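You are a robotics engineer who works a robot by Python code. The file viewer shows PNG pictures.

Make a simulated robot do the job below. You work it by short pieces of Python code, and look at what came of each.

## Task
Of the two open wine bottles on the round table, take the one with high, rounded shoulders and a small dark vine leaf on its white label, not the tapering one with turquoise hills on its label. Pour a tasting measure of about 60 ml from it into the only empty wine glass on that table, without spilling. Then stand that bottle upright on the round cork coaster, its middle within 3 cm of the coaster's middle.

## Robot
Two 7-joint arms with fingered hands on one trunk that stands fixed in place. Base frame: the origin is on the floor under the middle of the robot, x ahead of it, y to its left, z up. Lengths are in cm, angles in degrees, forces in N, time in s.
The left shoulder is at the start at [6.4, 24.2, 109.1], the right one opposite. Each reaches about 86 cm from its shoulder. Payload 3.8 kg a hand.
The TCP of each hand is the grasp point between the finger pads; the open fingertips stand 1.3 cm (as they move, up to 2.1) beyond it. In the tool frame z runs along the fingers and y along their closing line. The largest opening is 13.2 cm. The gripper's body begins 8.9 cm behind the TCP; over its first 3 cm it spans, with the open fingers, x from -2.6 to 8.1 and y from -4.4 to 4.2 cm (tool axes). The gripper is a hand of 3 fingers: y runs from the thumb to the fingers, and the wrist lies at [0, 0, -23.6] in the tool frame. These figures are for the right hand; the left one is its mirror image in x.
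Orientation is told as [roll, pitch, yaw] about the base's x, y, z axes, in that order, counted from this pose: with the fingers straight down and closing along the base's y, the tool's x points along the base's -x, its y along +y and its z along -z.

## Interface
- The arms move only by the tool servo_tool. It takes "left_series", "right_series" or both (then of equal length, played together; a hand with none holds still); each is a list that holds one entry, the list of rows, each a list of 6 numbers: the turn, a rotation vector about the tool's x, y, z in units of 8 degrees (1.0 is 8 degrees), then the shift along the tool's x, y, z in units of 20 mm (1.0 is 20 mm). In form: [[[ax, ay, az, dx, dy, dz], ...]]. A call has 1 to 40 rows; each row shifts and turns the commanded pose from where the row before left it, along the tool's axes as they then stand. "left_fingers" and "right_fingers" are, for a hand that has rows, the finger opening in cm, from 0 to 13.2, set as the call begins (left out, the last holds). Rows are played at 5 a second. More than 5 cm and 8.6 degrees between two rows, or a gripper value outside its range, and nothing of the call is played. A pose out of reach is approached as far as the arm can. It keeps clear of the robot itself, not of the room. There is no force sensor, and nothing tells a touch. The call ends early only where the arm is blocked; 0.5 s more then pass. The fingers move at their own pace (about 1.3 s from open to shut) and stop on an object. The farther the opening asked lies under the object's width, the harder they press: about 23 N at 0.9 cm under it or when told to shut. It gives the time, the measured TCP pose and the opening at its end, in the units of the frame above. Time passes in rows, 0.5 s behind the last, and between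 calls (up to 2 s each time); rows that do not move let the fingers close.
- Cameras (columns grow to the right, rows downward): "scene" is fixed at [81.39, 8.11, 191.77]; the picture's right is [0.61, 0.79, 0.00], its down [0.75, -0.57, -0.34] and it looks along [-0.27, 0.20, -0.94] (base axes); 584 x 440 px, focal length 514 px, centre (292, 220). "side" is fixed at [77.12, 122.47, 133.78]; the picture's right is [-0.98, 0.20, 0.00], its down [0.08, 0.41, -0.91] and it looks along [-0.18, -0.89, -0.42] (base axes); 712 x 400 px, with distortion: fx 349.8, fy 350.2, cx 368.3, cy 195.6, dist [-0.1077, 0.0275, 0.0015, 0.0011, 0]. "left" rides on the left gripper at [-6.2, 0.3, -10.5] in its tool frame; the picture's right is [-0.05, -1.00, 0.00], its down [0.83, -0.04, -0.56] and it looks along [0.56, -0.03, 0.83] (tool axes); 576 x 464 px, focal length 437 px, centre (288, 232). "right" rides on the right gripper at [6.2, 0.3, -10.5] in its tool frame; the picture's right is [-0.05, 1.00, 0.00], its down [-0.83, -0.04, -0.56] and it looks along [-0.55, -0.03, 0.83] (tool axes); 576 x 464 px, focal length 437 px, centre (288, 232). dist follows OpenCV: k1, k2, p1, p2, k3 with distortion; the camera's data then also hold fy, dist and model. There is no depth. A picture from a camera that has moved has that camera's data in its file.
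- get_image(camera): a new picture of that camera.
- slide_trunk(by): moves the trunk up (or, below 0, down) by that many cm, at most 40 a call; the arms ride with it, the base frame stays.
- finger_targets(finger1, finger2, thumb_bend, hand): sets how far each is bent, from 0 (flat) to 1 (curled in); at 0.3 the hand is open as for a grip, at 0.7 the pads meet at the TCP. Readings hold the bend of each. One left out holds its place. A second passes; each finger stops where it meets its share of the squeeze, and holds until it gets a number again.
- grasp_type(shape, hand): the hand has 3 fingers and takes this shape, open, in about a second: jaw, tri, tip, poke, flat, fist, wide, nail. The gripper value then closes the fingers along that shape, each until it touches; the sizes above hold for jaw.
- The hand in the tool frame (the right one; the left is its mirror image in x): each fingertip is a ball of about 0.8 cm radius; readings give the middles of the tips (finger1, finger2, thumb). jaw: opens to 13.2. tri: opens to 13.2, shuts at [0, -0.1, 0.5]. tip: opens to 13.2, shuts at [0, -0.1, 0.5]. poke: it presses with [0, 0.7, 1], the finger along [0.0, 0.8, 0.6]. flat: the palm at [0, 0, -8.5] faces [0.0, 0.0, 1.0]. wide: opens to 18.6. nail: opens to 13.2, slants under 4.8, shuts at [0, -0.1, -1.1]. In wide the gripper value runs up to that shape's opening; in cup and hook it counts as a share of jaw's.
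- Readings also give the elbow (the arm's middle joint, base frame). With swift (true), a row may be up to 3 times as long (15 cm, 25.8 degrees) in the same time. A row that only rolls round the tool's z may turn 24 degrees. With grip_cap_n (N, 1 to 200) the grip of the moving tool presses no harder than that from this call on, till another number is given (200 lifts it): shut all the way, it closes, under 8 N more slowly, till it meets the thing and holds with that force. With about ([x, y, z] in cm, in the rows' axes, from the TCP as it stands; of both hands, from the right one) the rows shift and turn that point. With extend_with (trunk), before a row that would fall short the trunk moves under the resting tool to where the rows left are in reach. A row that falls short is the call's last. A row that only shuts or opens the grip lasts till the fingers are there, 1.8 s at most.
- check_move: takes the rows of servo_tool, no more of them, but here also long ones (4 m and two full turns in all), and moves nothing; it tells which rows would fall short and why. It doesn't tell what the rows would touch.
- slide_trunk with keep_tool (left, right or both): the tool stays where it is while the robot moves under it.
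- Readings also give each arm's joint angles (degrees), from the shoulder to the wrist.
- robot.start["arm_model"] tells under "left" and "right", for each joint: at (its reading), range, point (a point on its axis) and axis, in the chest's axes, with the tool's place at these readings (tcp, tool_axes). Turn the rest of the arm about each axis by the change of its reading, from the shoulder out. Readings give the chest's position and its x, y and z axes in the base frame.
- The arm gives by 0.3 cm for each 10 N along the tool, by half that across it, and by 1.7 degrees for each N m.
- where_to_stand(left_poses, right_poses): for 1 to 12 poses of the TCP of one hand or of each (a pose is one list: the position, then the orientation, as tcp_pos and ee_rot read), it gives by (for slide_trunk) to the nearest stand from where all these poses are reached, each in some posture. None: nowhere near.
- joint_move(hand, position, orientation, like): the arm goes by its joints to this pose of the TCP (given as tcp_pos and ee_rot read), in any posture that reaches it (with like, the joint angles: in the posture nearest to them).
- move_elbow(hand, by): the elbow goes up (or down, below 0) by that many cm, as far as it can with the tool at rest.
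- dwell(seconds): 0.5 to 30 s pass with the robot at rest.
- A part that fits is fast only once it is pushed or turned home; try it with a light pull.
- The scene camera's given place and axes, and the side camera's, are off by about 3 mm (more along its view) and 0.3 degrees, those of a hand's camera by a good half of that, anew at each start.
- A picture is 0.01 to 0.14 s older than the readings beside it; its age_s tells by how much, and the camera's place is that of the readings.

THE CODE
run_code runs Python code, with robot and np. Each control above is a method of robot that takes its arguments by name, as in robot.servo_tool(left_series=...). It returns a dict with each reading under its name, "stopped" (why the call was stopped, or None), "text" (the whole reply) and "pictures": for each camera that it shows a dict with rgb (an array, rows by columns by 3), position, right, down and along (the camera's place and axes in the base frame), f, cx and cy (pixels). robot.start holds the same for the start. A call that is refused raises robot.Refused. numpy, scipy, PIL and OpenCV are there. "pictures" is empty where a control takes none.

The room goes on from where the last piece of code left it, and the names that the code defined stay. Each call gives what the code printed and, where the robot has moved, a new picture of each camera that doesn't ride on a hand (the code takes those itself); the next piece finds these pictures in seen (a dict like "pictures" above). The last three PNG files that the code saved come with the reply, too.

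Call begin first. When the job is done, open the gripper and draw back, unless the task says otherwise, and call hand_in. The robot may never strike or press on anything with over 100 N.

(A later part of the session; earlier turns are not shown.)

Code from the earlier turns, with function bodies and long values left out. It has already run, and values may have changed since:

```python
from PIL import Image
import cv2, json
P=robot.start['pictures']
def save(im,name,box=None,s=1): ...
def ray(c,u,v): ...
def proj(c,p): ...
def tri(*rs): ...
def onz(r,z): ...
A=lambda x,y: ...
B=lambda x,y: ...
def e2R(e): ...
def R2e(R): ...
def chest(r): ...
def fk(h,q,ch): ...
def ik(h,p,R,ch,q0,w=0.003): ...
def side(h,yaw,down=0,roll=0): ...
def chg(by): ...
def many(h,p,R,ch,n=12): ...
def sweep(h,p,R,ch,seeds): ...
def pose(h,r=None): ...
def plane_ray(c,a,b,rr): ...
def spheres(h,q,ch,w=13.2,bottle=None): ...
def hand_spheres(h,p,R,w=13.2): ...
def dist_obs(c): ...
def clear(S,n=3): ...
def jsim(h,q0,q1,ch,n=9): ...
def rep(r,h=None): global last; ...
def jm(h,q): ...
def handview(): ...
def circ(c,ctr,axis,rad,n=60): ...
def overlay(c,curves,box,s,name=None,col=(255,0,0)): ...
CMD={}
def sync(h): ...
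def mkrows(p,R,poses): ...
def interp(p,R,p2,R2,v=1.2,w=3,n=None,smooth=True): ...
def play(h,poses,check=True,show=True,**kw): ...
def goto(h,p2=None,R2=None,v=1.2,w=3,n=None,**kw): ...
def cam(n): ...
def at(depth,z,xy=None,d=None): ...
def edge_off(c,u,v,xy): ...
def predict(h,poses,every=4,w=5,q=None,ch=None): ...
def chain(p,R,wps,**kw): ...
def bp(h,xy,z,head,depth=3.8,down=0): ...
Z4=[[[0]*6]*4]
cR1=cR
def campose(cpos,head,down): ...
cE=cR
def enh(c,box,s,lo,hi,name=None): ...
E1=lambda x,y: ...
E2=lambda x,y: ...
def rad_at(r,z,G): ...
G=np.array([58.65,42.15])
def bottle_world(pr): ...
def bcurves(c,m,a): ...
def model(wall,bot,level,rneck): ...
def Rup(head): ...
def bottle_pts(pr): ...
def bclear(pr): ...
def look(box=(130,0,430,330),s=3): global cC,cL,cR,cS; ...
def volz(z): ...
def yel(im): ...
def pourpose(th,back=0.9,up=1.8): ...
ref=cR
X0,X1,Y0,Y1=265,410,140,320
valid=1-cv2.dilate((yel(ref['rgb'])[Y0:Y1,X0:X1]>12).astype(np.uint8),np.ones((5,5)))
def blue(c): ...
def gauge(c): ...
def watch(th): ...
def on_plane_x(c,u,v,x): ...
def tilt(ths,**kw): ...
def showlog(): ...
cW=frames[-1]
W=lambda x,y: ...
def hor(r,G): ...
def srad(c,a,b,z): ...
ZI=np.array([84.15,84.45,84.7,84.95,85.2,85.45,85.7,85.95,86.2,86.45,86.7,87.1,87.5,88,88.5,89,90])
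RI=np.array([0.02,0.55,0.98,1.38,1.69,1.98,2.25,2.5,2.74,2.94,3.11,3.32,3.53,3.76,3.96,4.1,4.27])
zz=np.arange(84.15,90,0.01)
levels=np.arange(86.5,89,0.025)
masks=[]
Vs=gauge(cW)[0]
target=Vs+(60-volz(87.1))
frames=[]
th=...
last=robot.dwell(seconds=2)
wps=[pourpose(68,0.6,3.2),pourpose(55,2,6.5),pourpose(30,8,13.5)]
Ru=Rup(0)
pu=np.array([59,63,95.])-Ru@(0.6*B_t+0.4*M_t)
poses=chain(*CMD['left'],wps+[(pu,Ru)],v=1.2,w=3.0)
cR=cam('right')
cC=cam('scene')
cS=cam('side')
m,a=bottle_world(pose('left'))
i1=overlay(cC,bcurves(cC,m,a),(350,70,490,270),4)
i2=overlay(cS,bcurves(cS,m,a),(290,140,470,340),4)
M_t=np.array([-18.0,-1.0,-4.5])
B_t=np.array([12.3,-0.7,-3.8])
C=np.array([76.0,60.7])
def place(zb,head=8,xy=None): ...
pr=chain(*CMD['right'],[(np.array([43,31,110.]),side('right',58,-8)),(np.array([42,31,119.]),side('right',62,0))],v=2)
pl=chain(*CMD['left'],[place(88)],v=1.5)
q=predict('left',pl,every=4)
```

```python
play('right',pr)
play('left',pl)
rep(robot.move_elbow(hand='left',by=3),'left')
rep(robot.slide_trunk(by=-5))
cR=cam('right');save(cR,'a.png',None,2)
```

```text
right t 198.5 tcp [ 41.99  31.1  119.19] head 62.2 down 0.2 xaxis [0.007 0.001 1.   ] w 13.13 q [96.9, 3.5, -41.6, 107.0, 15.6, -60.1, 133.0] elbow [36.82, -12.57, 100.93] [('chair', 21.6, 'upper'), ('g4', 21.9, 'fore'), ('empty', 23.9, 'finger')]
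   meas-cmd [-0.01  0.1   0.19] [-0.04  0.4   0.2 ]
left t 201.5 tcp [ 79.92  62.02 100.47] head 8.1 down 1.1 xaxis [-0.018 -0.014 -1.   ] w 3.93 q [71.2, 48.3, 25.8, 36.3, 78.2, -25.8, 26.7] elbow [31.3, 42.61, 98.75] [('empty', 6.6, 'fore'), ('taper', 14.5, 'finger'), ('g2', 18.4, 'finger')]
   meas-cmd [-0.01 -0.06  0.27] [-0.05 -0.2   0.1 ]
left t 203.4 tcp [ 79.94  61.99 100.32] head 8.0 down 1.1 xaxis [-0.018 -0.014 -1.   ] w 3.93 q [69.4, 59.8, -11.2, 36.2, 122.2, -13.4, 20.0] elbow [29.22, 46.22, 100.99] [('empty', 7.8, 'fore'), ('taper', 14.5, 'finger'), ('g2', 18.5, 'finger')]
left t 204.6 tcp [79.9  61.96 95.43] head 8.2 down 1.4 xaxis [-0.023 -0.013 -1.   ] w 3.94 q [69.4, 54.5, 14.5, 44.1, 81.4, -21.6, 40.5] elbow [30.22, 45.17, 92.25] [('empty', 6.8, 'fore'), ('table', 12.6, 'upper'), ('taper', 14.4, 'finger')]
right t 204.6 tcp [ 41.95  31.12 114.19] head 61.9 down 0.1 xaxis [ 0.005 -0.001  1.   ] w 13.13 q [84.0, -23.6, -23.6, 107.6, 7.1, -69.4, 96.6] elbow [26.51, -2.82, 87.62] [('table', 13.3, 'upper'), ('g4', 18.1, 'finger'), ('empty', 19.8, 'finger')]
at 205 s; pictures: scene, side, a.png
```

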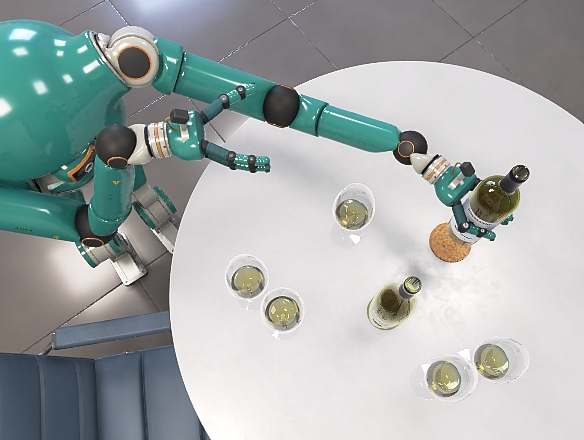

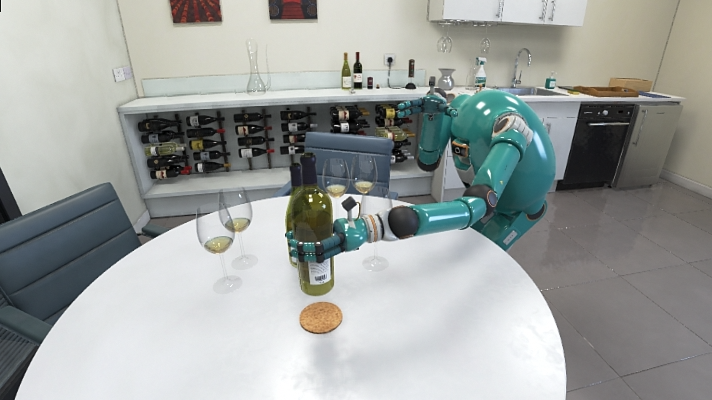

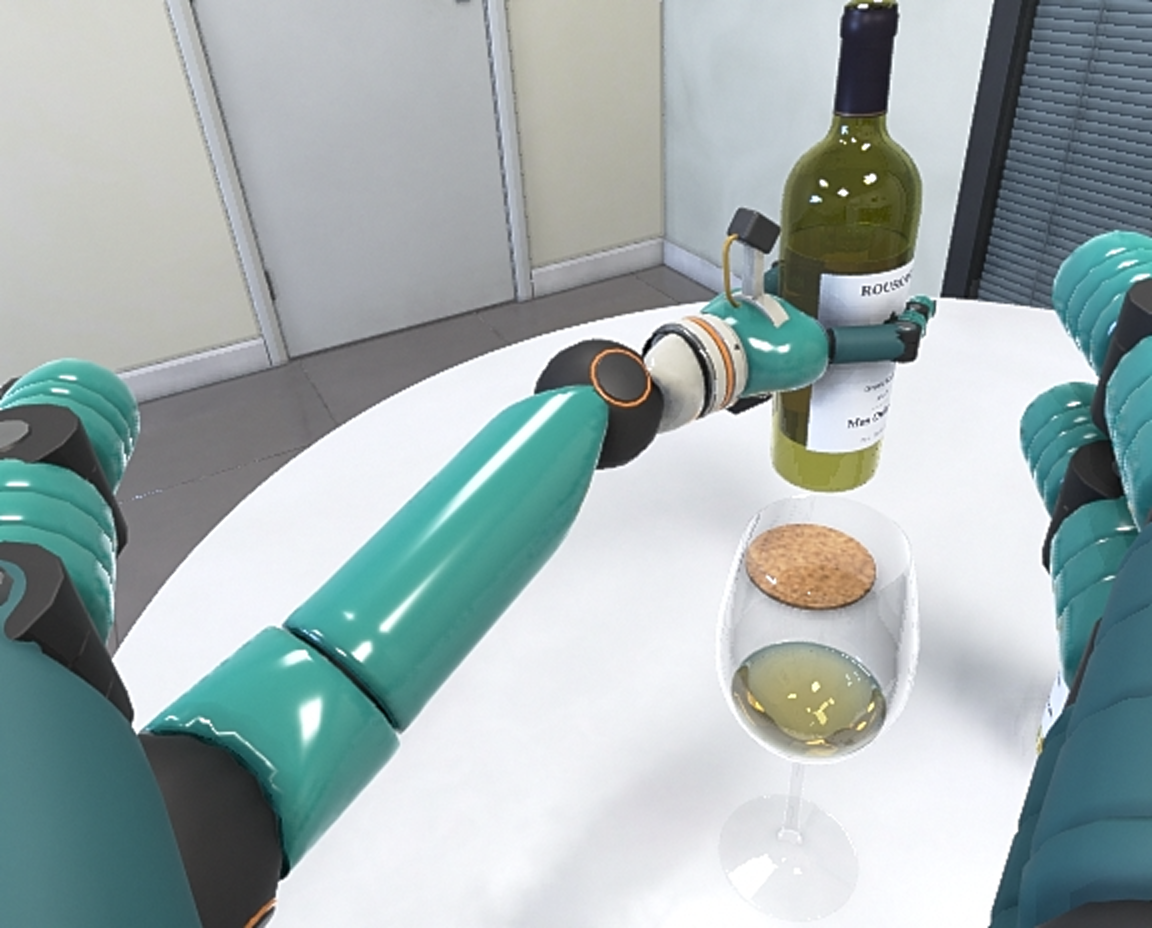

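```python
sync('right');p,R=CMD['left'];CMD['left']=(p+[0,0,-5],R);print(pose('left')[0]-CMD['left'][0])
pl=chain(*CMD['left'],[place(73.8)],v=1.5)
predict('left',pl,every=2)
print(robot.check_move(left_series=[mkrows(*CMD['left'],pl)])['text'])
cC=cam('scene');cS=cam('side');cR=cam('right')
m,a=bottle_world(pose('left'));print(m,a)
i0=overlay(cR,bcurves(cR,m,a)+[circ(cR,[*C,74.3],[0,0,1],5)],(350,0,490,320),3)
i1=overlay(cC,bcurves(cC,m,a)+[circ(cC,[*C,74.3],[0,0,1],5)],(420,130,540,290),6)
i2=overlay(cS,bcurves(cS,m,a)+[circ(cS,[*C,74.3],[0,0,1],5)],(280,148,360,340),5)
Image.fromarray(np.hstack([i0,i1,i2])).save('a.png')
```

```text
[-0.02894047 -0.12152276  0.22857297]
   [80. 62. 93.] q [ 70.  52.  18.  41.  87. -22.  29.] e 0.01 elbow [31. 44. 92.] [('empty', 6.6, 'fore'), ('table', 11.8, 'upper'), ('taper', 14.5, 'finger')]
   [80. 62. 90.] q [ 71.  49.  24.  36.  93. -23.  15.] e 0.02 elbow [31. 43. 91.] [('empty', 6.2, 'fore'), ('table', 11.1, 'upper'), ('taper', 14.5, 'finger')]
   [80. 62. 87.] q [ 73.  47.  30.  29.  99. -26.   1.] e 0.02 elbow [32. 42. 91.] [('empty', 5.8, 'fore'), ('table', 8.9, 'hand'), ('taper', 14.5, 'finger')]
   [80. 62. 86.] q [ 74.  47.  33.  25. 101. -27.  -5.] e 0.02 elbow [32. 42. 91.] [('empty', 5.7, 'fore'), ('table', 8.0, 'hand'), ('taper', 14.5, 'finger')]
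every row is in reach
left fingertips at the last pose, as now bent (base frame): [[80.2, 63.6, 87.4], [80.1, 63.6, 85.0], [80.7, 58.7, 86.2]]
[ 76.00290907  60.55614217 113.54330631] [ 1.49215338e-03 -4.79684945e-04  9.99998772e-01]
at 205 s; pictures: scene, side, a.png
```

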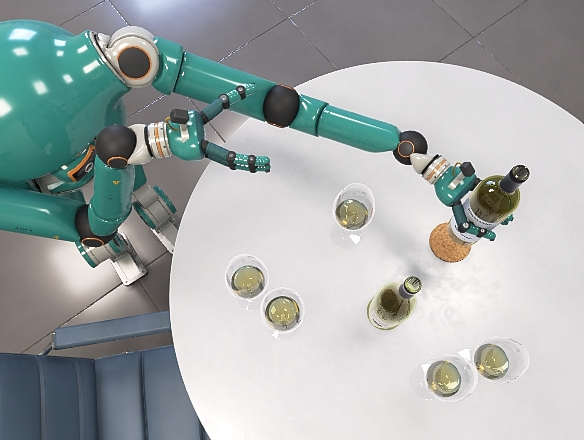

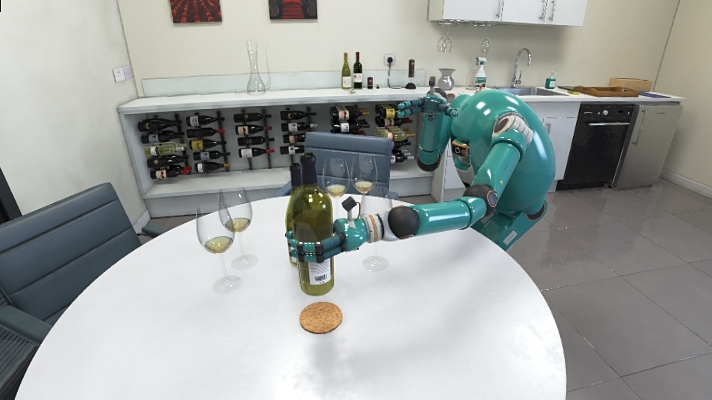

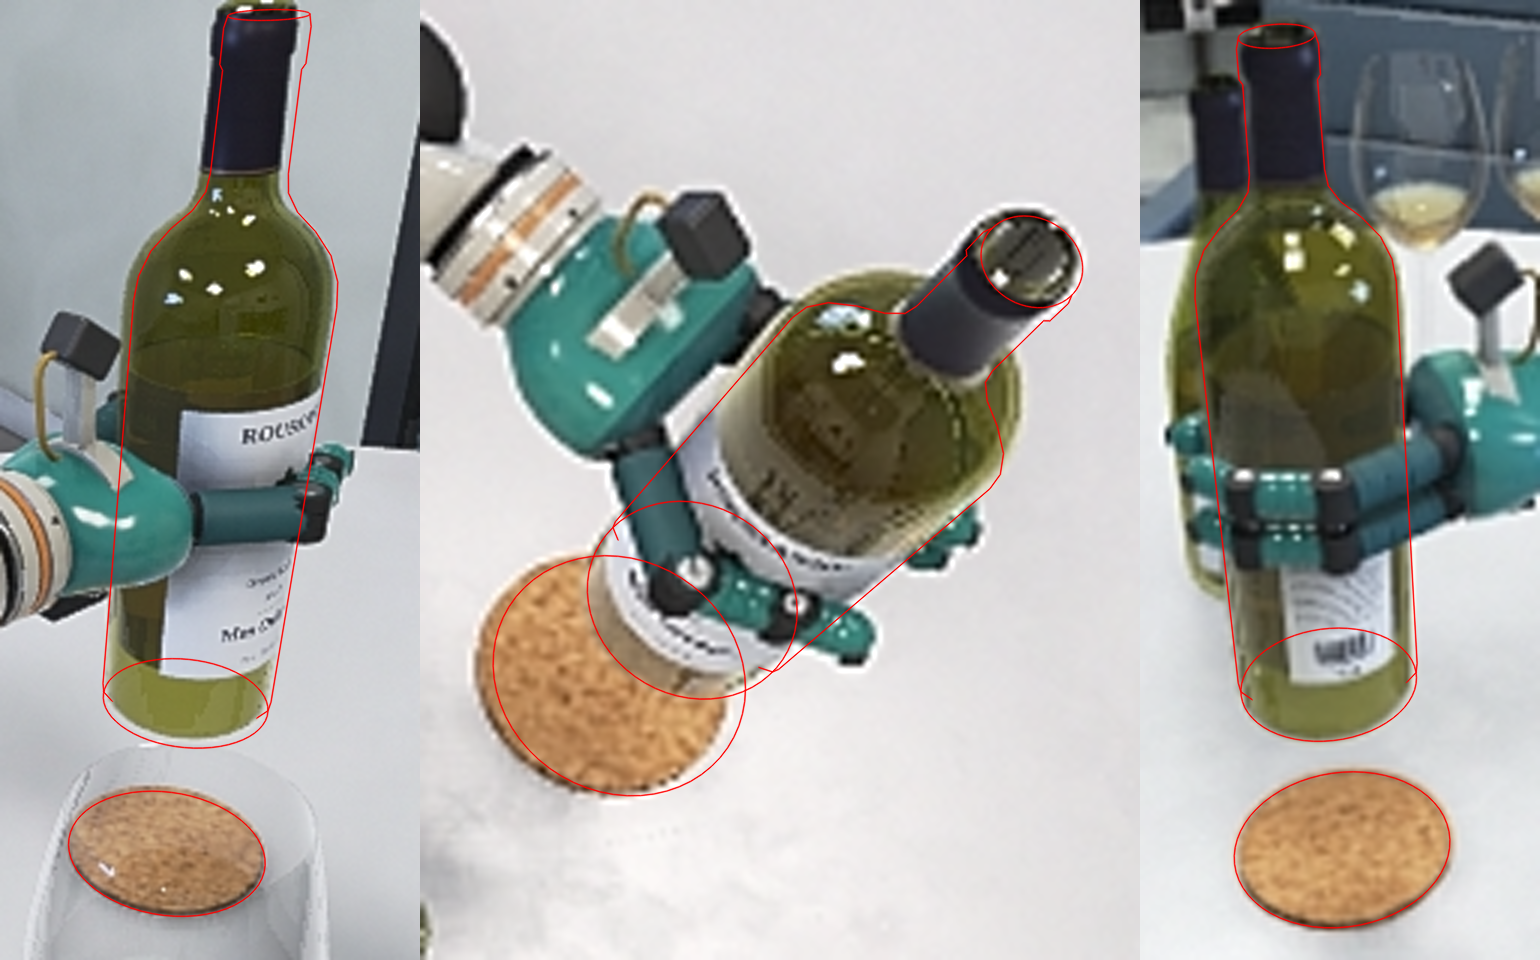

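```python
rep(robot.slide_trunk(by=-2));sync('right');p,R=CMD['left'];CMD['left']=(p+[0,0,-2],R)
M_t=np.array([-18.0,-0.6,-4.6])
goto('left',*place(75.4),v=0.8)
off0=pose('left')[0][2]-CMD['left'][0][2]
for zb in np.arange(75.15,73.0,-0.25):
    goto('left',*place(zb),n=2,show=False)
    off=pose('left')[0][2]-CMD['left'][0][2];print(round(zb,2),pose('left')[0],round(off-off0,2))
    if off-off0>0.35: break
rep(last,'left')
cC=cam('scene');cS=cam('side');cR=cam('right')
Image.fromarray(np.hstack([overlay(cR,[],(340,30,480,350),3),overlay(cC,[],(400,130,520,290),6),overlay(cS,[],(280,158,360,350),5)])).save('a.png')
```

```text
left t 205.6 tcp [79.96 62.13 93.47] head 8.0 down 1.4 xaxis [-0.023 -0.012 -1.   ] w 3.93 q [71.1, 50.6, 25.3, 45.9, 72.0, -26.3, 39.1] elbow [31.24, 43.57, 89.22] [('empty', 6.5, 'fore'), ('table', 9.6, 'upper'), ('taper', 14.6, 'finger')]
right t 205.6 tcp [ 42.09  31.02 112.12] head 62.0 down 0.1 xaxis [ 0.007 -0.002  1.   ] w 13.13 q [84.6, -23.5, -24.1, 108.2, 6.6, -69.6, 96.5] elbow [26.8, -2.54, 85.31] [('table', 11.7, 'upper'), ('g4', 16.4, 'finger'), ('empty', 18.1, 'finger')]
left t 208.2 tcp [80.16 62.05 87.81] head 8.1 down 1.6 xaxis [-0.028 -0.001 -1.   ] w 3.93 q [71.5, 46.7, 30.7, 38.4, 83.8, -25.5, 18.0] elbow [31.4, 42.18, 88.02] [('empty', 5.9, 'fore'), ('table', 8.4, 'upper'), ('taper', 14.5, 'finger')]
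   meas-cmd [0.17 0.12 0.21] [-0.03  0.08  0.1 ]
75.15 [80.26 61.91 87.56] 0.0
74.9 [80.07 61.8  87.26] -0.05
74.65 [80.08 61.95 87.12] 0.06
74.4 [80.01 61.93 86.86] 0.05
74.15 [79.95 61.84 86.62] 0.06
73.9 [80.05 62.02 86.55] 0.24
73.65 [80.03 62.01 86.52] 0.46
left t 213.4 tcp [80.03 62.01 86.52] head 8.0 down 1.6 xaxis [-0.028 -0.003 -1.   ] w 3.93 q [72.3, 45.9, 32.7, 35.6, 86.5, -26.0, 12.2] elbow [31.83, 41.63, 88.04] [('empty', 5.6, 'fore'), ('table', 8.4, 'upper'), ('taper', 14.3, 'finger')]
at 213 s; pictures: scene, side, a.png
```

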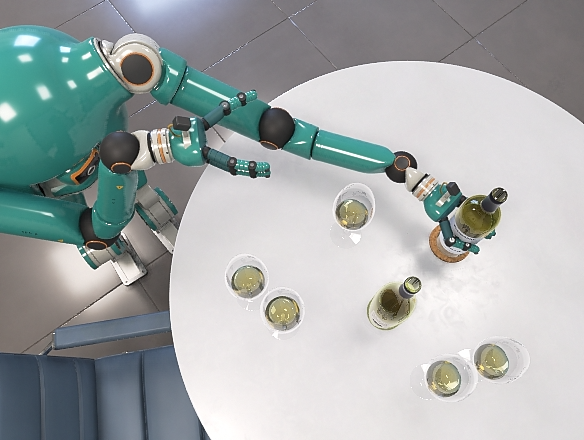

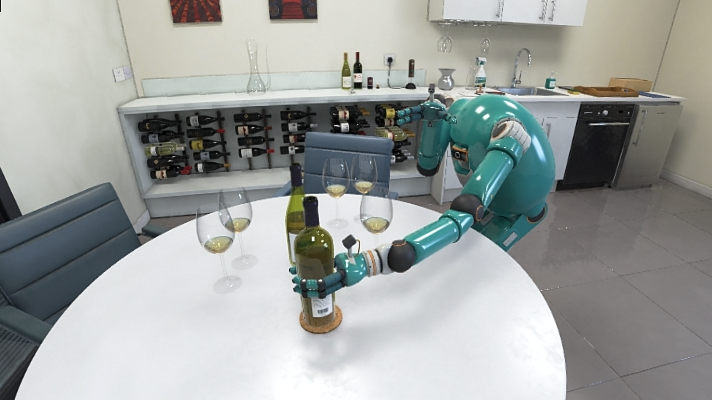

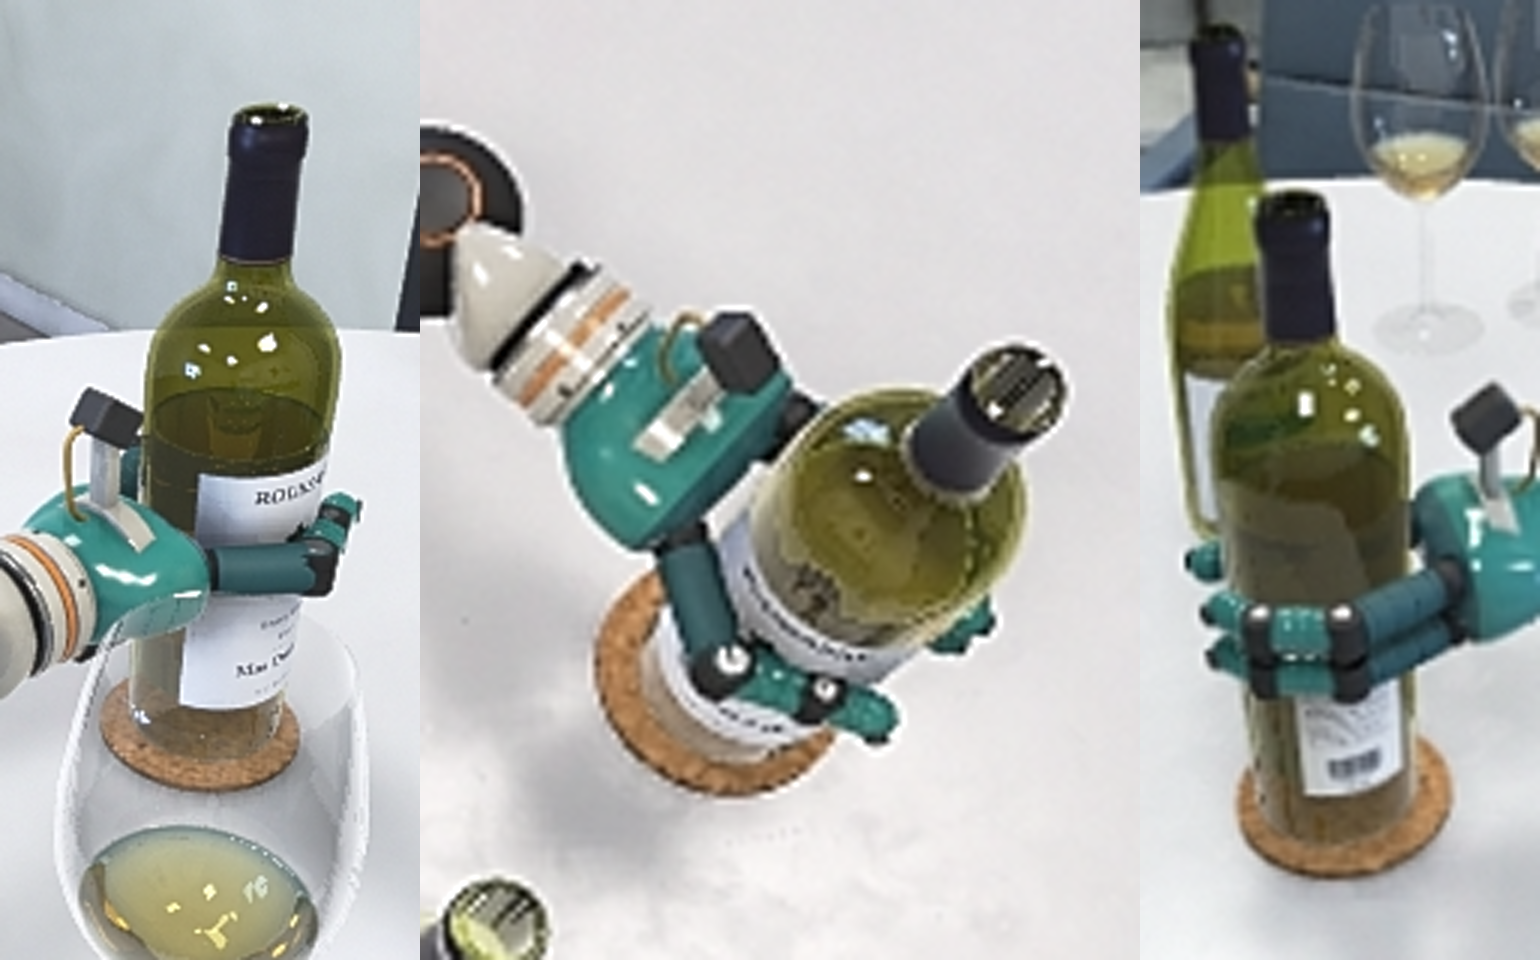

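```python
goto('left',*place(73.85),n=2,show=False)
for w in [5.3,8,13.2]:
    rep(robot.servo_tool(left_series=Z4,left_fingers=w),'left')
p,R=CMD['left'];d=R[:,2].copy();d[2]=0
pl=chain(p,R,[(p-d*5+[0,0,2],R),(p-d*12+[0,0,14],R),(p-d*24+[0,8,25],R)],v=1.3)
predict('left',pl,every=3,w=13.2)
cC=cam('scene');cS=cam('side');cR=cam('right')
Image.fromarray(np.hstack([overlay(cR,[],(340,30,480,350),3),overlay(cC,[],(400,130,520,290),6),overlay(cS,[],(280,158,360,350),5)])).save('a.png')
```

```text
left t 220.3 tcp [80.12 61.94 86.51] head 8.0 down 1.1 xaxis [-0.019 -0.002 -1.   ] w 6.08 q [72.6, 45.6, 33.8, 34.8, 87.8, -26.3, 9.5] elbow [31.97, 41.6, 88.1] [('empty', 5.6, 'fore'), ('table', 8.4, 'hand'), ('taper', 14.3, 'finger')]
left t 221.6 tcp [80.13 61.94 86.48] head 8.1 down 1.2 xaxis [-0.021 -0.002 -1.   ] w 8.22 q [72.6, 45.6, 33.9, 34.7, 87.9, -26.3, 9.4] elbow [32.1, 41.73, 88.07] [('empty', 5.6, 'fore'), ('table', 8.3, 'hand'), ('taper', 14.4, 'finger')]
left t 223.5 tcp [80.13 61.91 86.48] head 8.0 down 1.2 xaxis [-0.021 -0.002 -1.   ] w 13.15 q [72.5, 45.6, 33.8, 34.8, 87.8, -26.2, 9.5] elbow [31.73, 41.52, 88.02] [('empty', 5.6, 'fore'), ('table', 8.3, 'hand'), ('taper', 12.5, 'finger')]
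   [77. 61. 87.] q [ 61.  45.  31.  54.  75. -25.  34.] e 0.02 elbow [28. 43. 84.] [('table', 4.5, 'upper'), ('empty', 7.6, 'fore'), ('taper', 12.0, 'finger')]
   [75. 61. 89.] q [ 56.  45.  32.  64.  66. -27.  47.] e 0.01 elbow [26. 44. 83.] [('table', 3.0, 'upper'), ('empty', 8.1, 'hand'), ('taper', 11.9, 'finger')]
   [73. 61. 92.] q [ 54.  45.  34.  72.  57. -32.  57.] e 0.01 elbow [25. 44. 82.] [('table', 2.6, 'upper'), ('empty', 8.1, 'hand'), ('taper', 12.0, 'finger')]
   [70. 61. 96.] q [ 52.  46.  37.  81.  52. -39.  66.] e 0.0 elbow [24. 45. 82.] [('table', 2.7, 'upper'), ('empty', 7.9, 'finger'), ('taper', 12.4, 'finger')]
   [69. 60. 99.] q [ 51.  47.  39.  87.  49. -44.  71.] e 0.0 elbow [23. 46. 83.] [('table', 3.2, 'upper'), ('empty', 7.1, 'finger'), ('taper', 13.0, 'finger')]
   [ 67.  61. 101.] q [ 50.  49.  41.  89.  50. -47.  73.] e 0.0 elbow [23. 46. 83.] [('table', 3.7, 'upper'), ('empty', 7.8, 'finger'), ('taper', 14.3, 'finger')]
   [ 64.  62. 104.] q [ 48.  52.  45.  91.  53. -51.  74.] e 0.0 elbow [22. 48. 84.] [('table', 4.6, 'upper'), ('empty', 9.9, 'finger'), ('taper', 16.9, 'finger')]
   [ 61.  64. 107.] q [ 46.  56.  50.  93.  56. -55.  74.] e 0.0 elbow [20. 49. 86.] [('table', 5.9, 'upper'), ('empty', 12.6, 'finger'), ('taper', 20.4, 'finger')]
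   [ 58.  66. 109.] q [ 44.  59.  54.  93.  59. -59.  74.] e 0.0 elbow [19. 51. 87.] [('table', 7.4, 'upper'), ('empty', 15.6, 'finger'), ('taper', 23.9, 'finger')]
   [ 56.  67. 111.] q [ 43.  61.  58.  93.  62. -62.  74.] e 0.0 elbow [19. 52. 88.] [('table', 8.4, 'upper'), ('empty', 17.7, 'finger'), ('taper', 26.3, 'finger')]
at 224 s; pictures: scene, side, a.png
```

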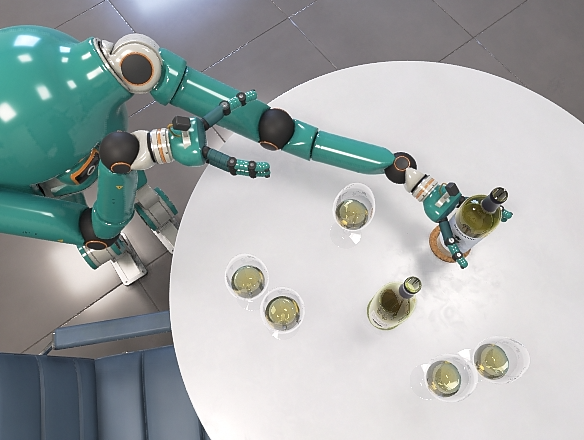

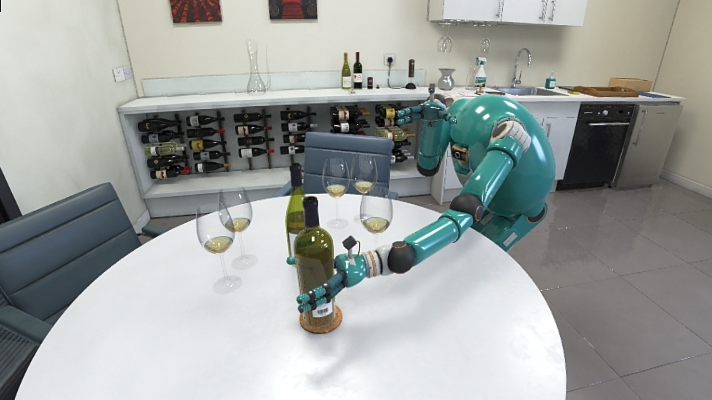

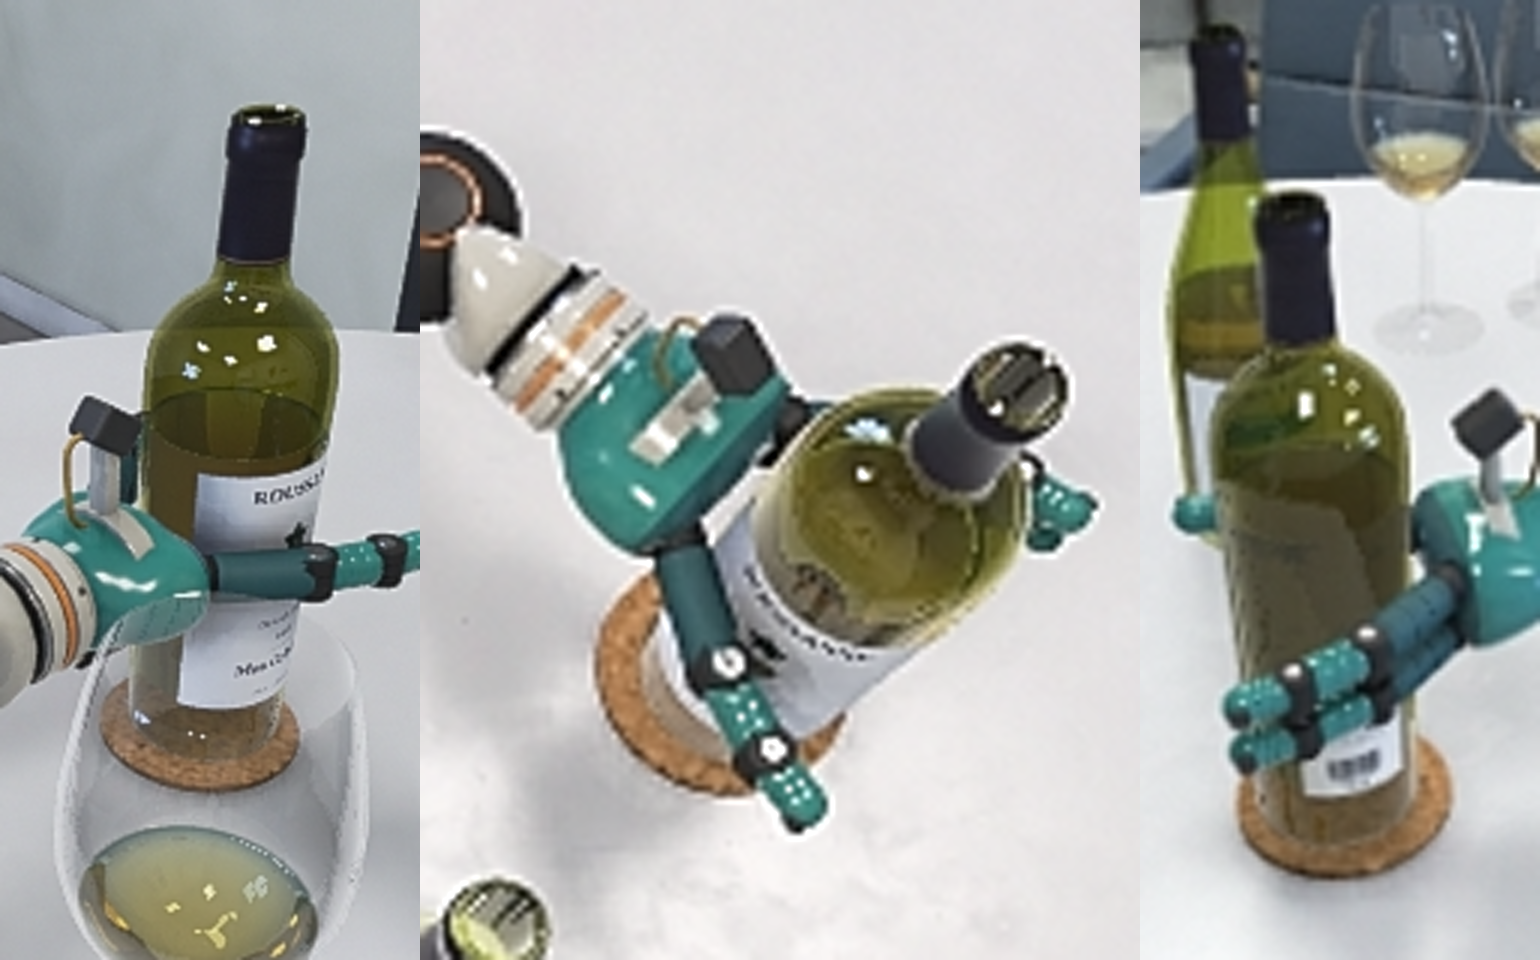

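```python
goto('left',p-d*3+[0,0,1],R,v=0.6)
rep(robot.slide_trunk(by=7));sync('right');sync('left')
p,R=CMD['left']
pl=chain(p,R,[(p-d*9+[0,0,6],R),(p-d*26+[0,9,20],R)],v=1.5)
predict('left',pl,every=3,w=13.2);
```

```text
left t 225.1 tcp [77.04 61.54 87.25] head 7.9 down 1.2 xaxis [-0.021 -0.001 -1.   ] w 13.15 q [61.9, 45.5, 29.7, 52.1, 77.5, -24.6, 31.9] elbow [28.09, 42.89, 84.52] [('table', 4.9, 'upper'), ('empty', 7.5, 'fore'), ('taper', 12.2, 'finger')]
   meas-cmd [0.02 0.03 0.2 ] [-0.04 -0.33 -0.1 ]
left t 226.6 tcp [77.07 61.5  94.22] head 7.9 down 1.6 xaxis [-0.028 -0.005 -1.   ] w 13.15 q [62.0, 41.7, 34.3, 44.9, 77.1, -27.1, 22.5] elbow [28.95, 41.45, 93.23] [('empty', 7.2, 'fore'), ('taper', 12.0, 'finger'), ('table', 13.5, 'upper')]
right t 226.6 tcp [ 42.06  31.02 119.07] head 62.0 down 0.0 xaxis [ 0.005 -0.002  1.   ] w 13.13 q [78.8, -23.4, -23.2, 106.0, 9.0, -67.2, 96.0] elbow [26.1, -3.39, 92.93] [('table', 18.1, 'upper'), ('g4', 22.4, 'finger'), ('empty', 23.9, 'finger')]
   [74. 61. 96.] q [ 55.  41.  34.  60.  65. -30.  41.] e 0.01 elbow [26. 42. 91.] [('empty', 8.2, 'hand'), ('table', 10.9, 'upper'), ('taper', 11.9, 'finger')]
   [70. 61. 99.] q [ 48.  40.  38.  75.  55. -36.  55.] e 0.0 elbow [23. 43. 88.] [('empty', 7.8, 'finger'), ('table', 8.8, 'upper'), ('taper', 12.5, 'finger')]
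   [ 68.  60. 101.] q [ 45.  40.  40.  82.  53. -40.  60.] e 0.0 elbow [22. 43. 88.] [('empty', 7.4, 'finger'), ('table', 8.1, 'upper'), ('taper', 13.6, 'finger')]
   [ 65.  62. 103.] q [ 43.  42.  43.  87.  53. -44.  63.] e 0.0 elbow [20. 44. 88.] [('table', 8.3, 'upper'), ('empty', 9.1, 'finger'), ('taper', 16.1, 'finger')]
   [ 61.  63. 106.] q [ 39.  44.  47.  92.  55. -50.  66.] e 0.0 elbow [18. 46. 89.] [('table', 8.9, 'upper'), ('empty', 11.7, 'finger'), ('taper', 19.6, 'finger')]
   [ 57.  65. 109.] q [ 36.  48.  52.  95.  59. -55.  68.] e 0.0 elbow [16. 48. 90.] [('table', 10.1, 'upper'), ('empty', 15.1, 'finger'), ('taper', 23.9, 'finger')]
   [ 54.  66. 112.] q [ 34.  51.  58.  97.  62. -59.  70.] e 0.0 elbow [15. 49. 91.] [('table', 11.5, 'upper'), ('empty', 18.4, 'finger'), ('taper', 28.0, 'finger')]
   [ 51.  67. 114.] q [ 32.  54.  61.  97.  64. -63.  70.] e 0.0 elbow [14. 50. 92.] [('table', 12.6, 'upper'), ('empty', 20.8, 'finger'), ('taper', 30.8, 'finger')]
at 227 s; pictures: scene, side
```

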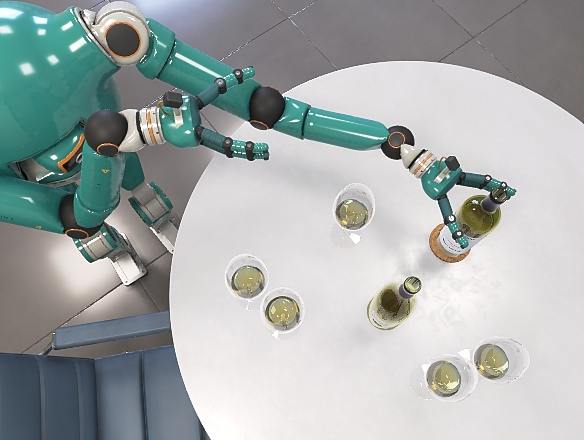

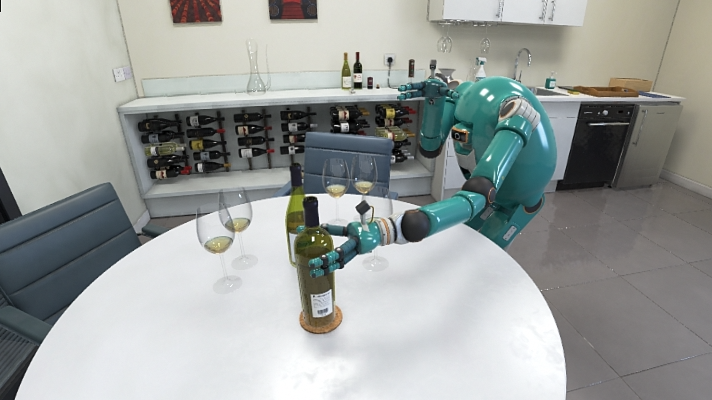

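```python
play('left',pl)
last=robot.dwell(seconds=2)
cC=cam('scene');cS=cam('side');cR=cam('right');cL=cam('left')
Image.fromarray(np.hstack([overlay(P['scene'],[],(200,140,560,440),2),overlay(cC,[],(200,140,560,440),2)])).save('a.png')
save(cR,'b.png',None,2);save(cS,'c.png',(180,130,420,350),5)
```

```text
left t 231.7 tcp [ 51.21  66.87 114.16] head 8.0 down 1.5 xaxis [-0.026 -0.003 -1.   ] w 13.15 q [30.7, 54.0, 60.9, 97.7, 64.9, -61.2, 70.9] elbow [13.43, 50.49, 92.17] [('table', 12.9, 'upper'), ('empty', 20.8, 'finger'), ('taper', 30.8, 'finger')]
   meas-cmd [-0.12 -0.01 -0.06] [ 0.07 -0.09  0.1 ]
at 234 s; pictures: scene, side, a.png, b.png, c.png
```

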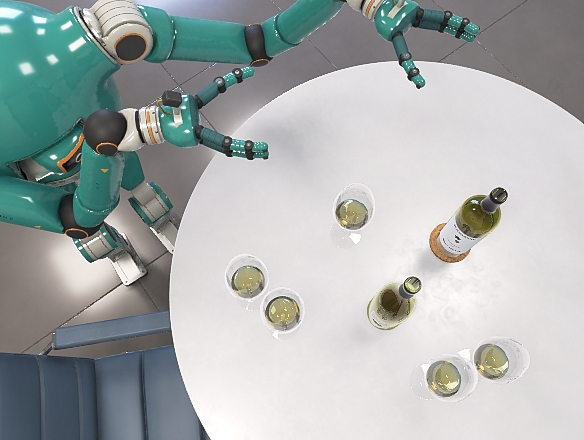

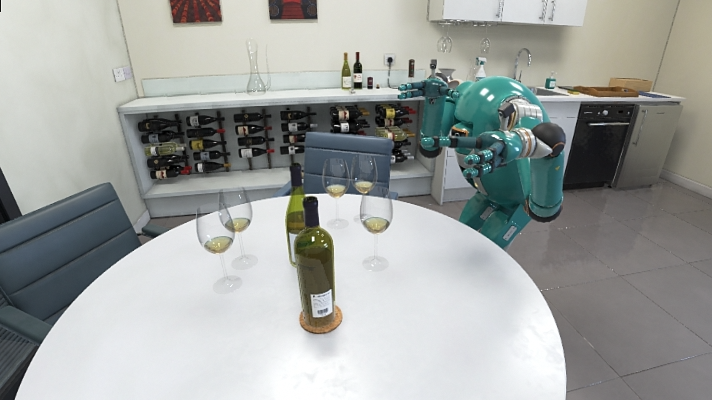

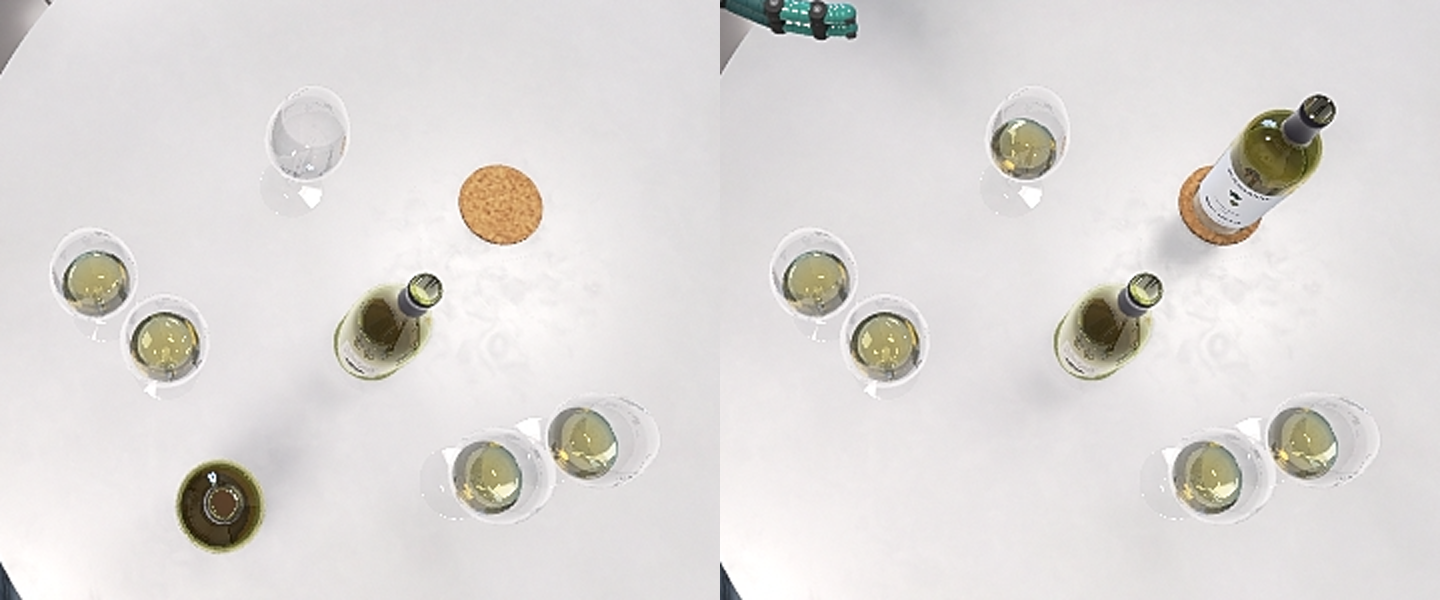

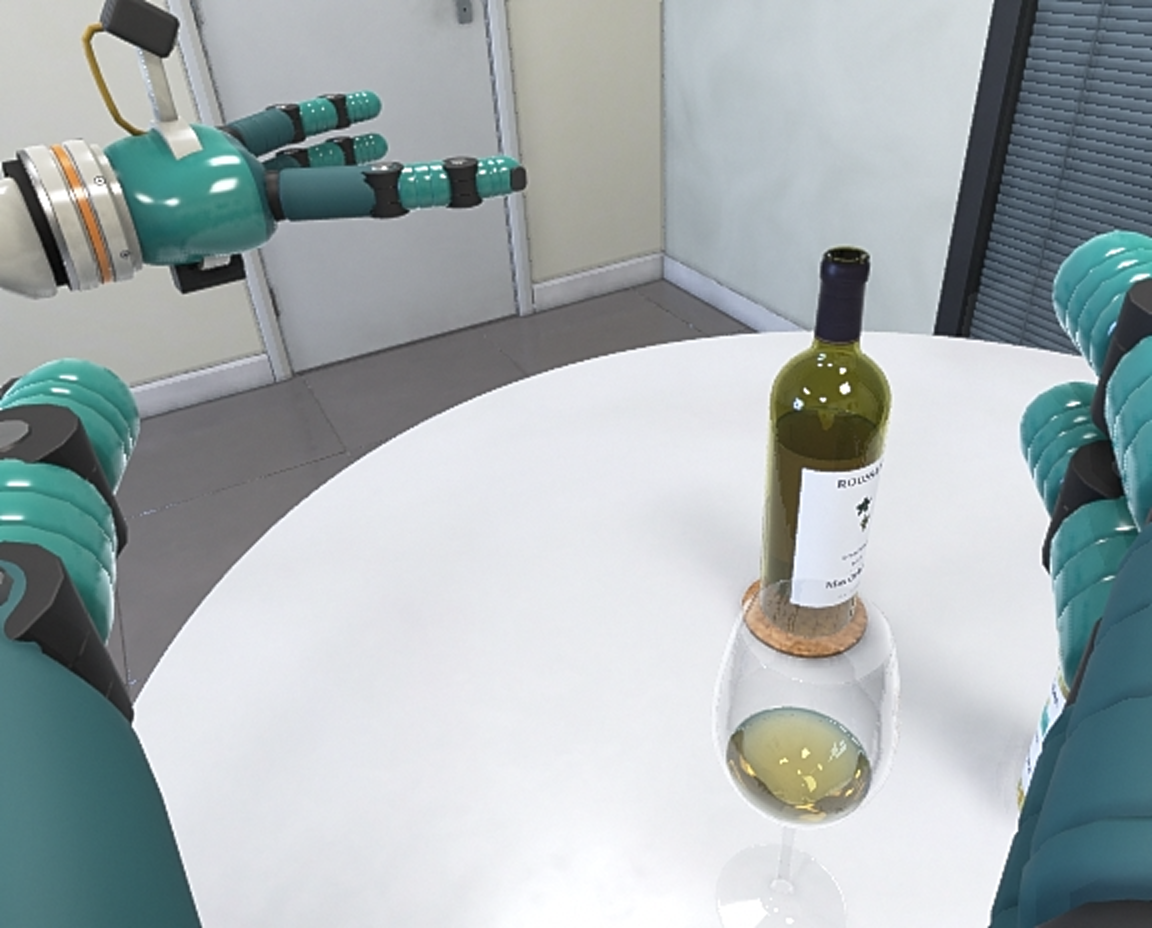

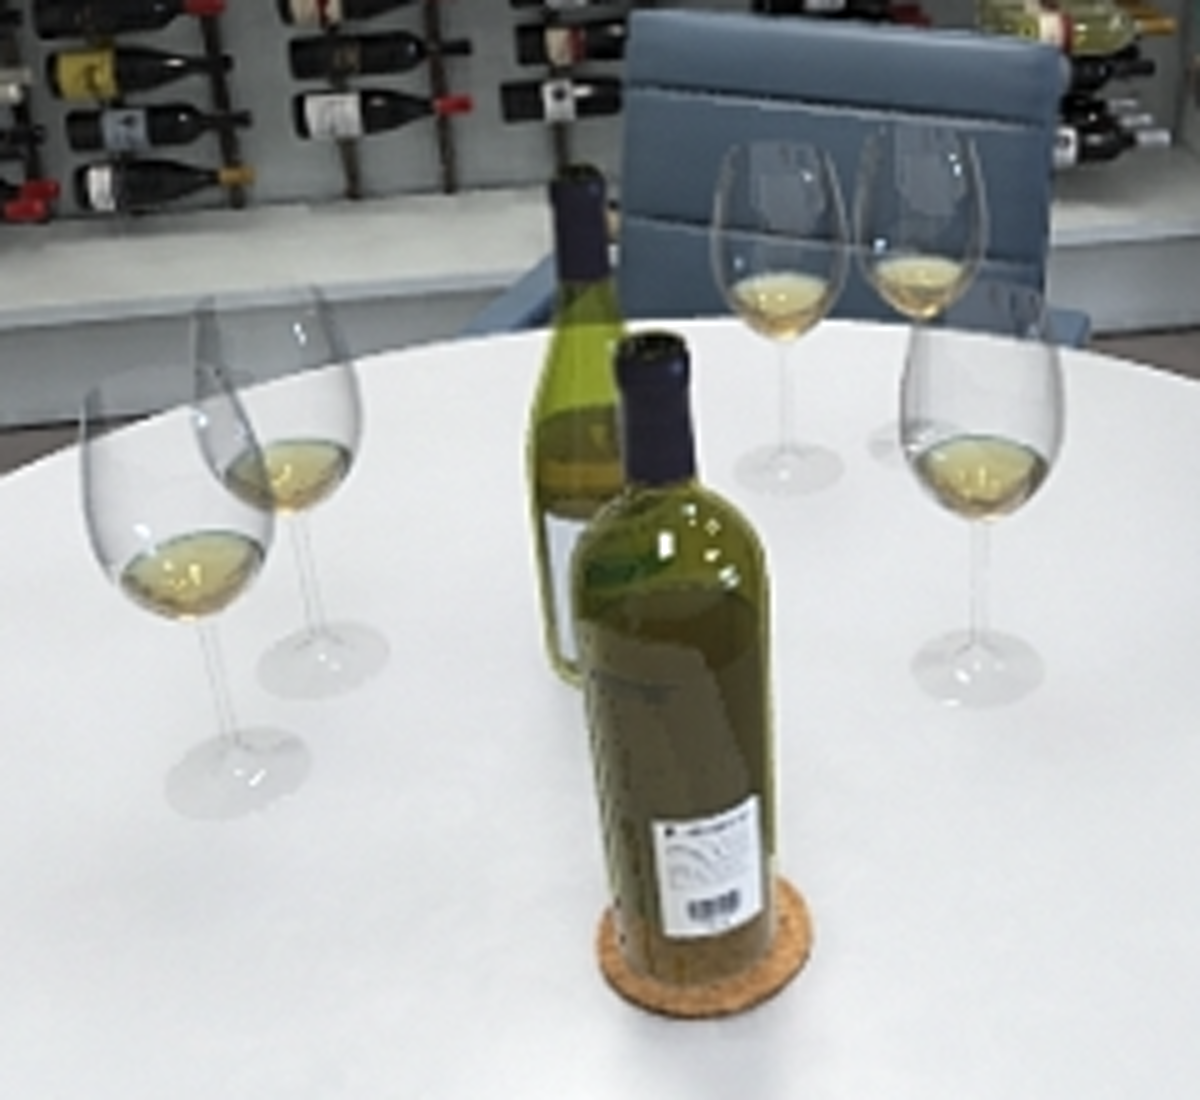

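Request:
hand_in()

```text
Handed in.
```

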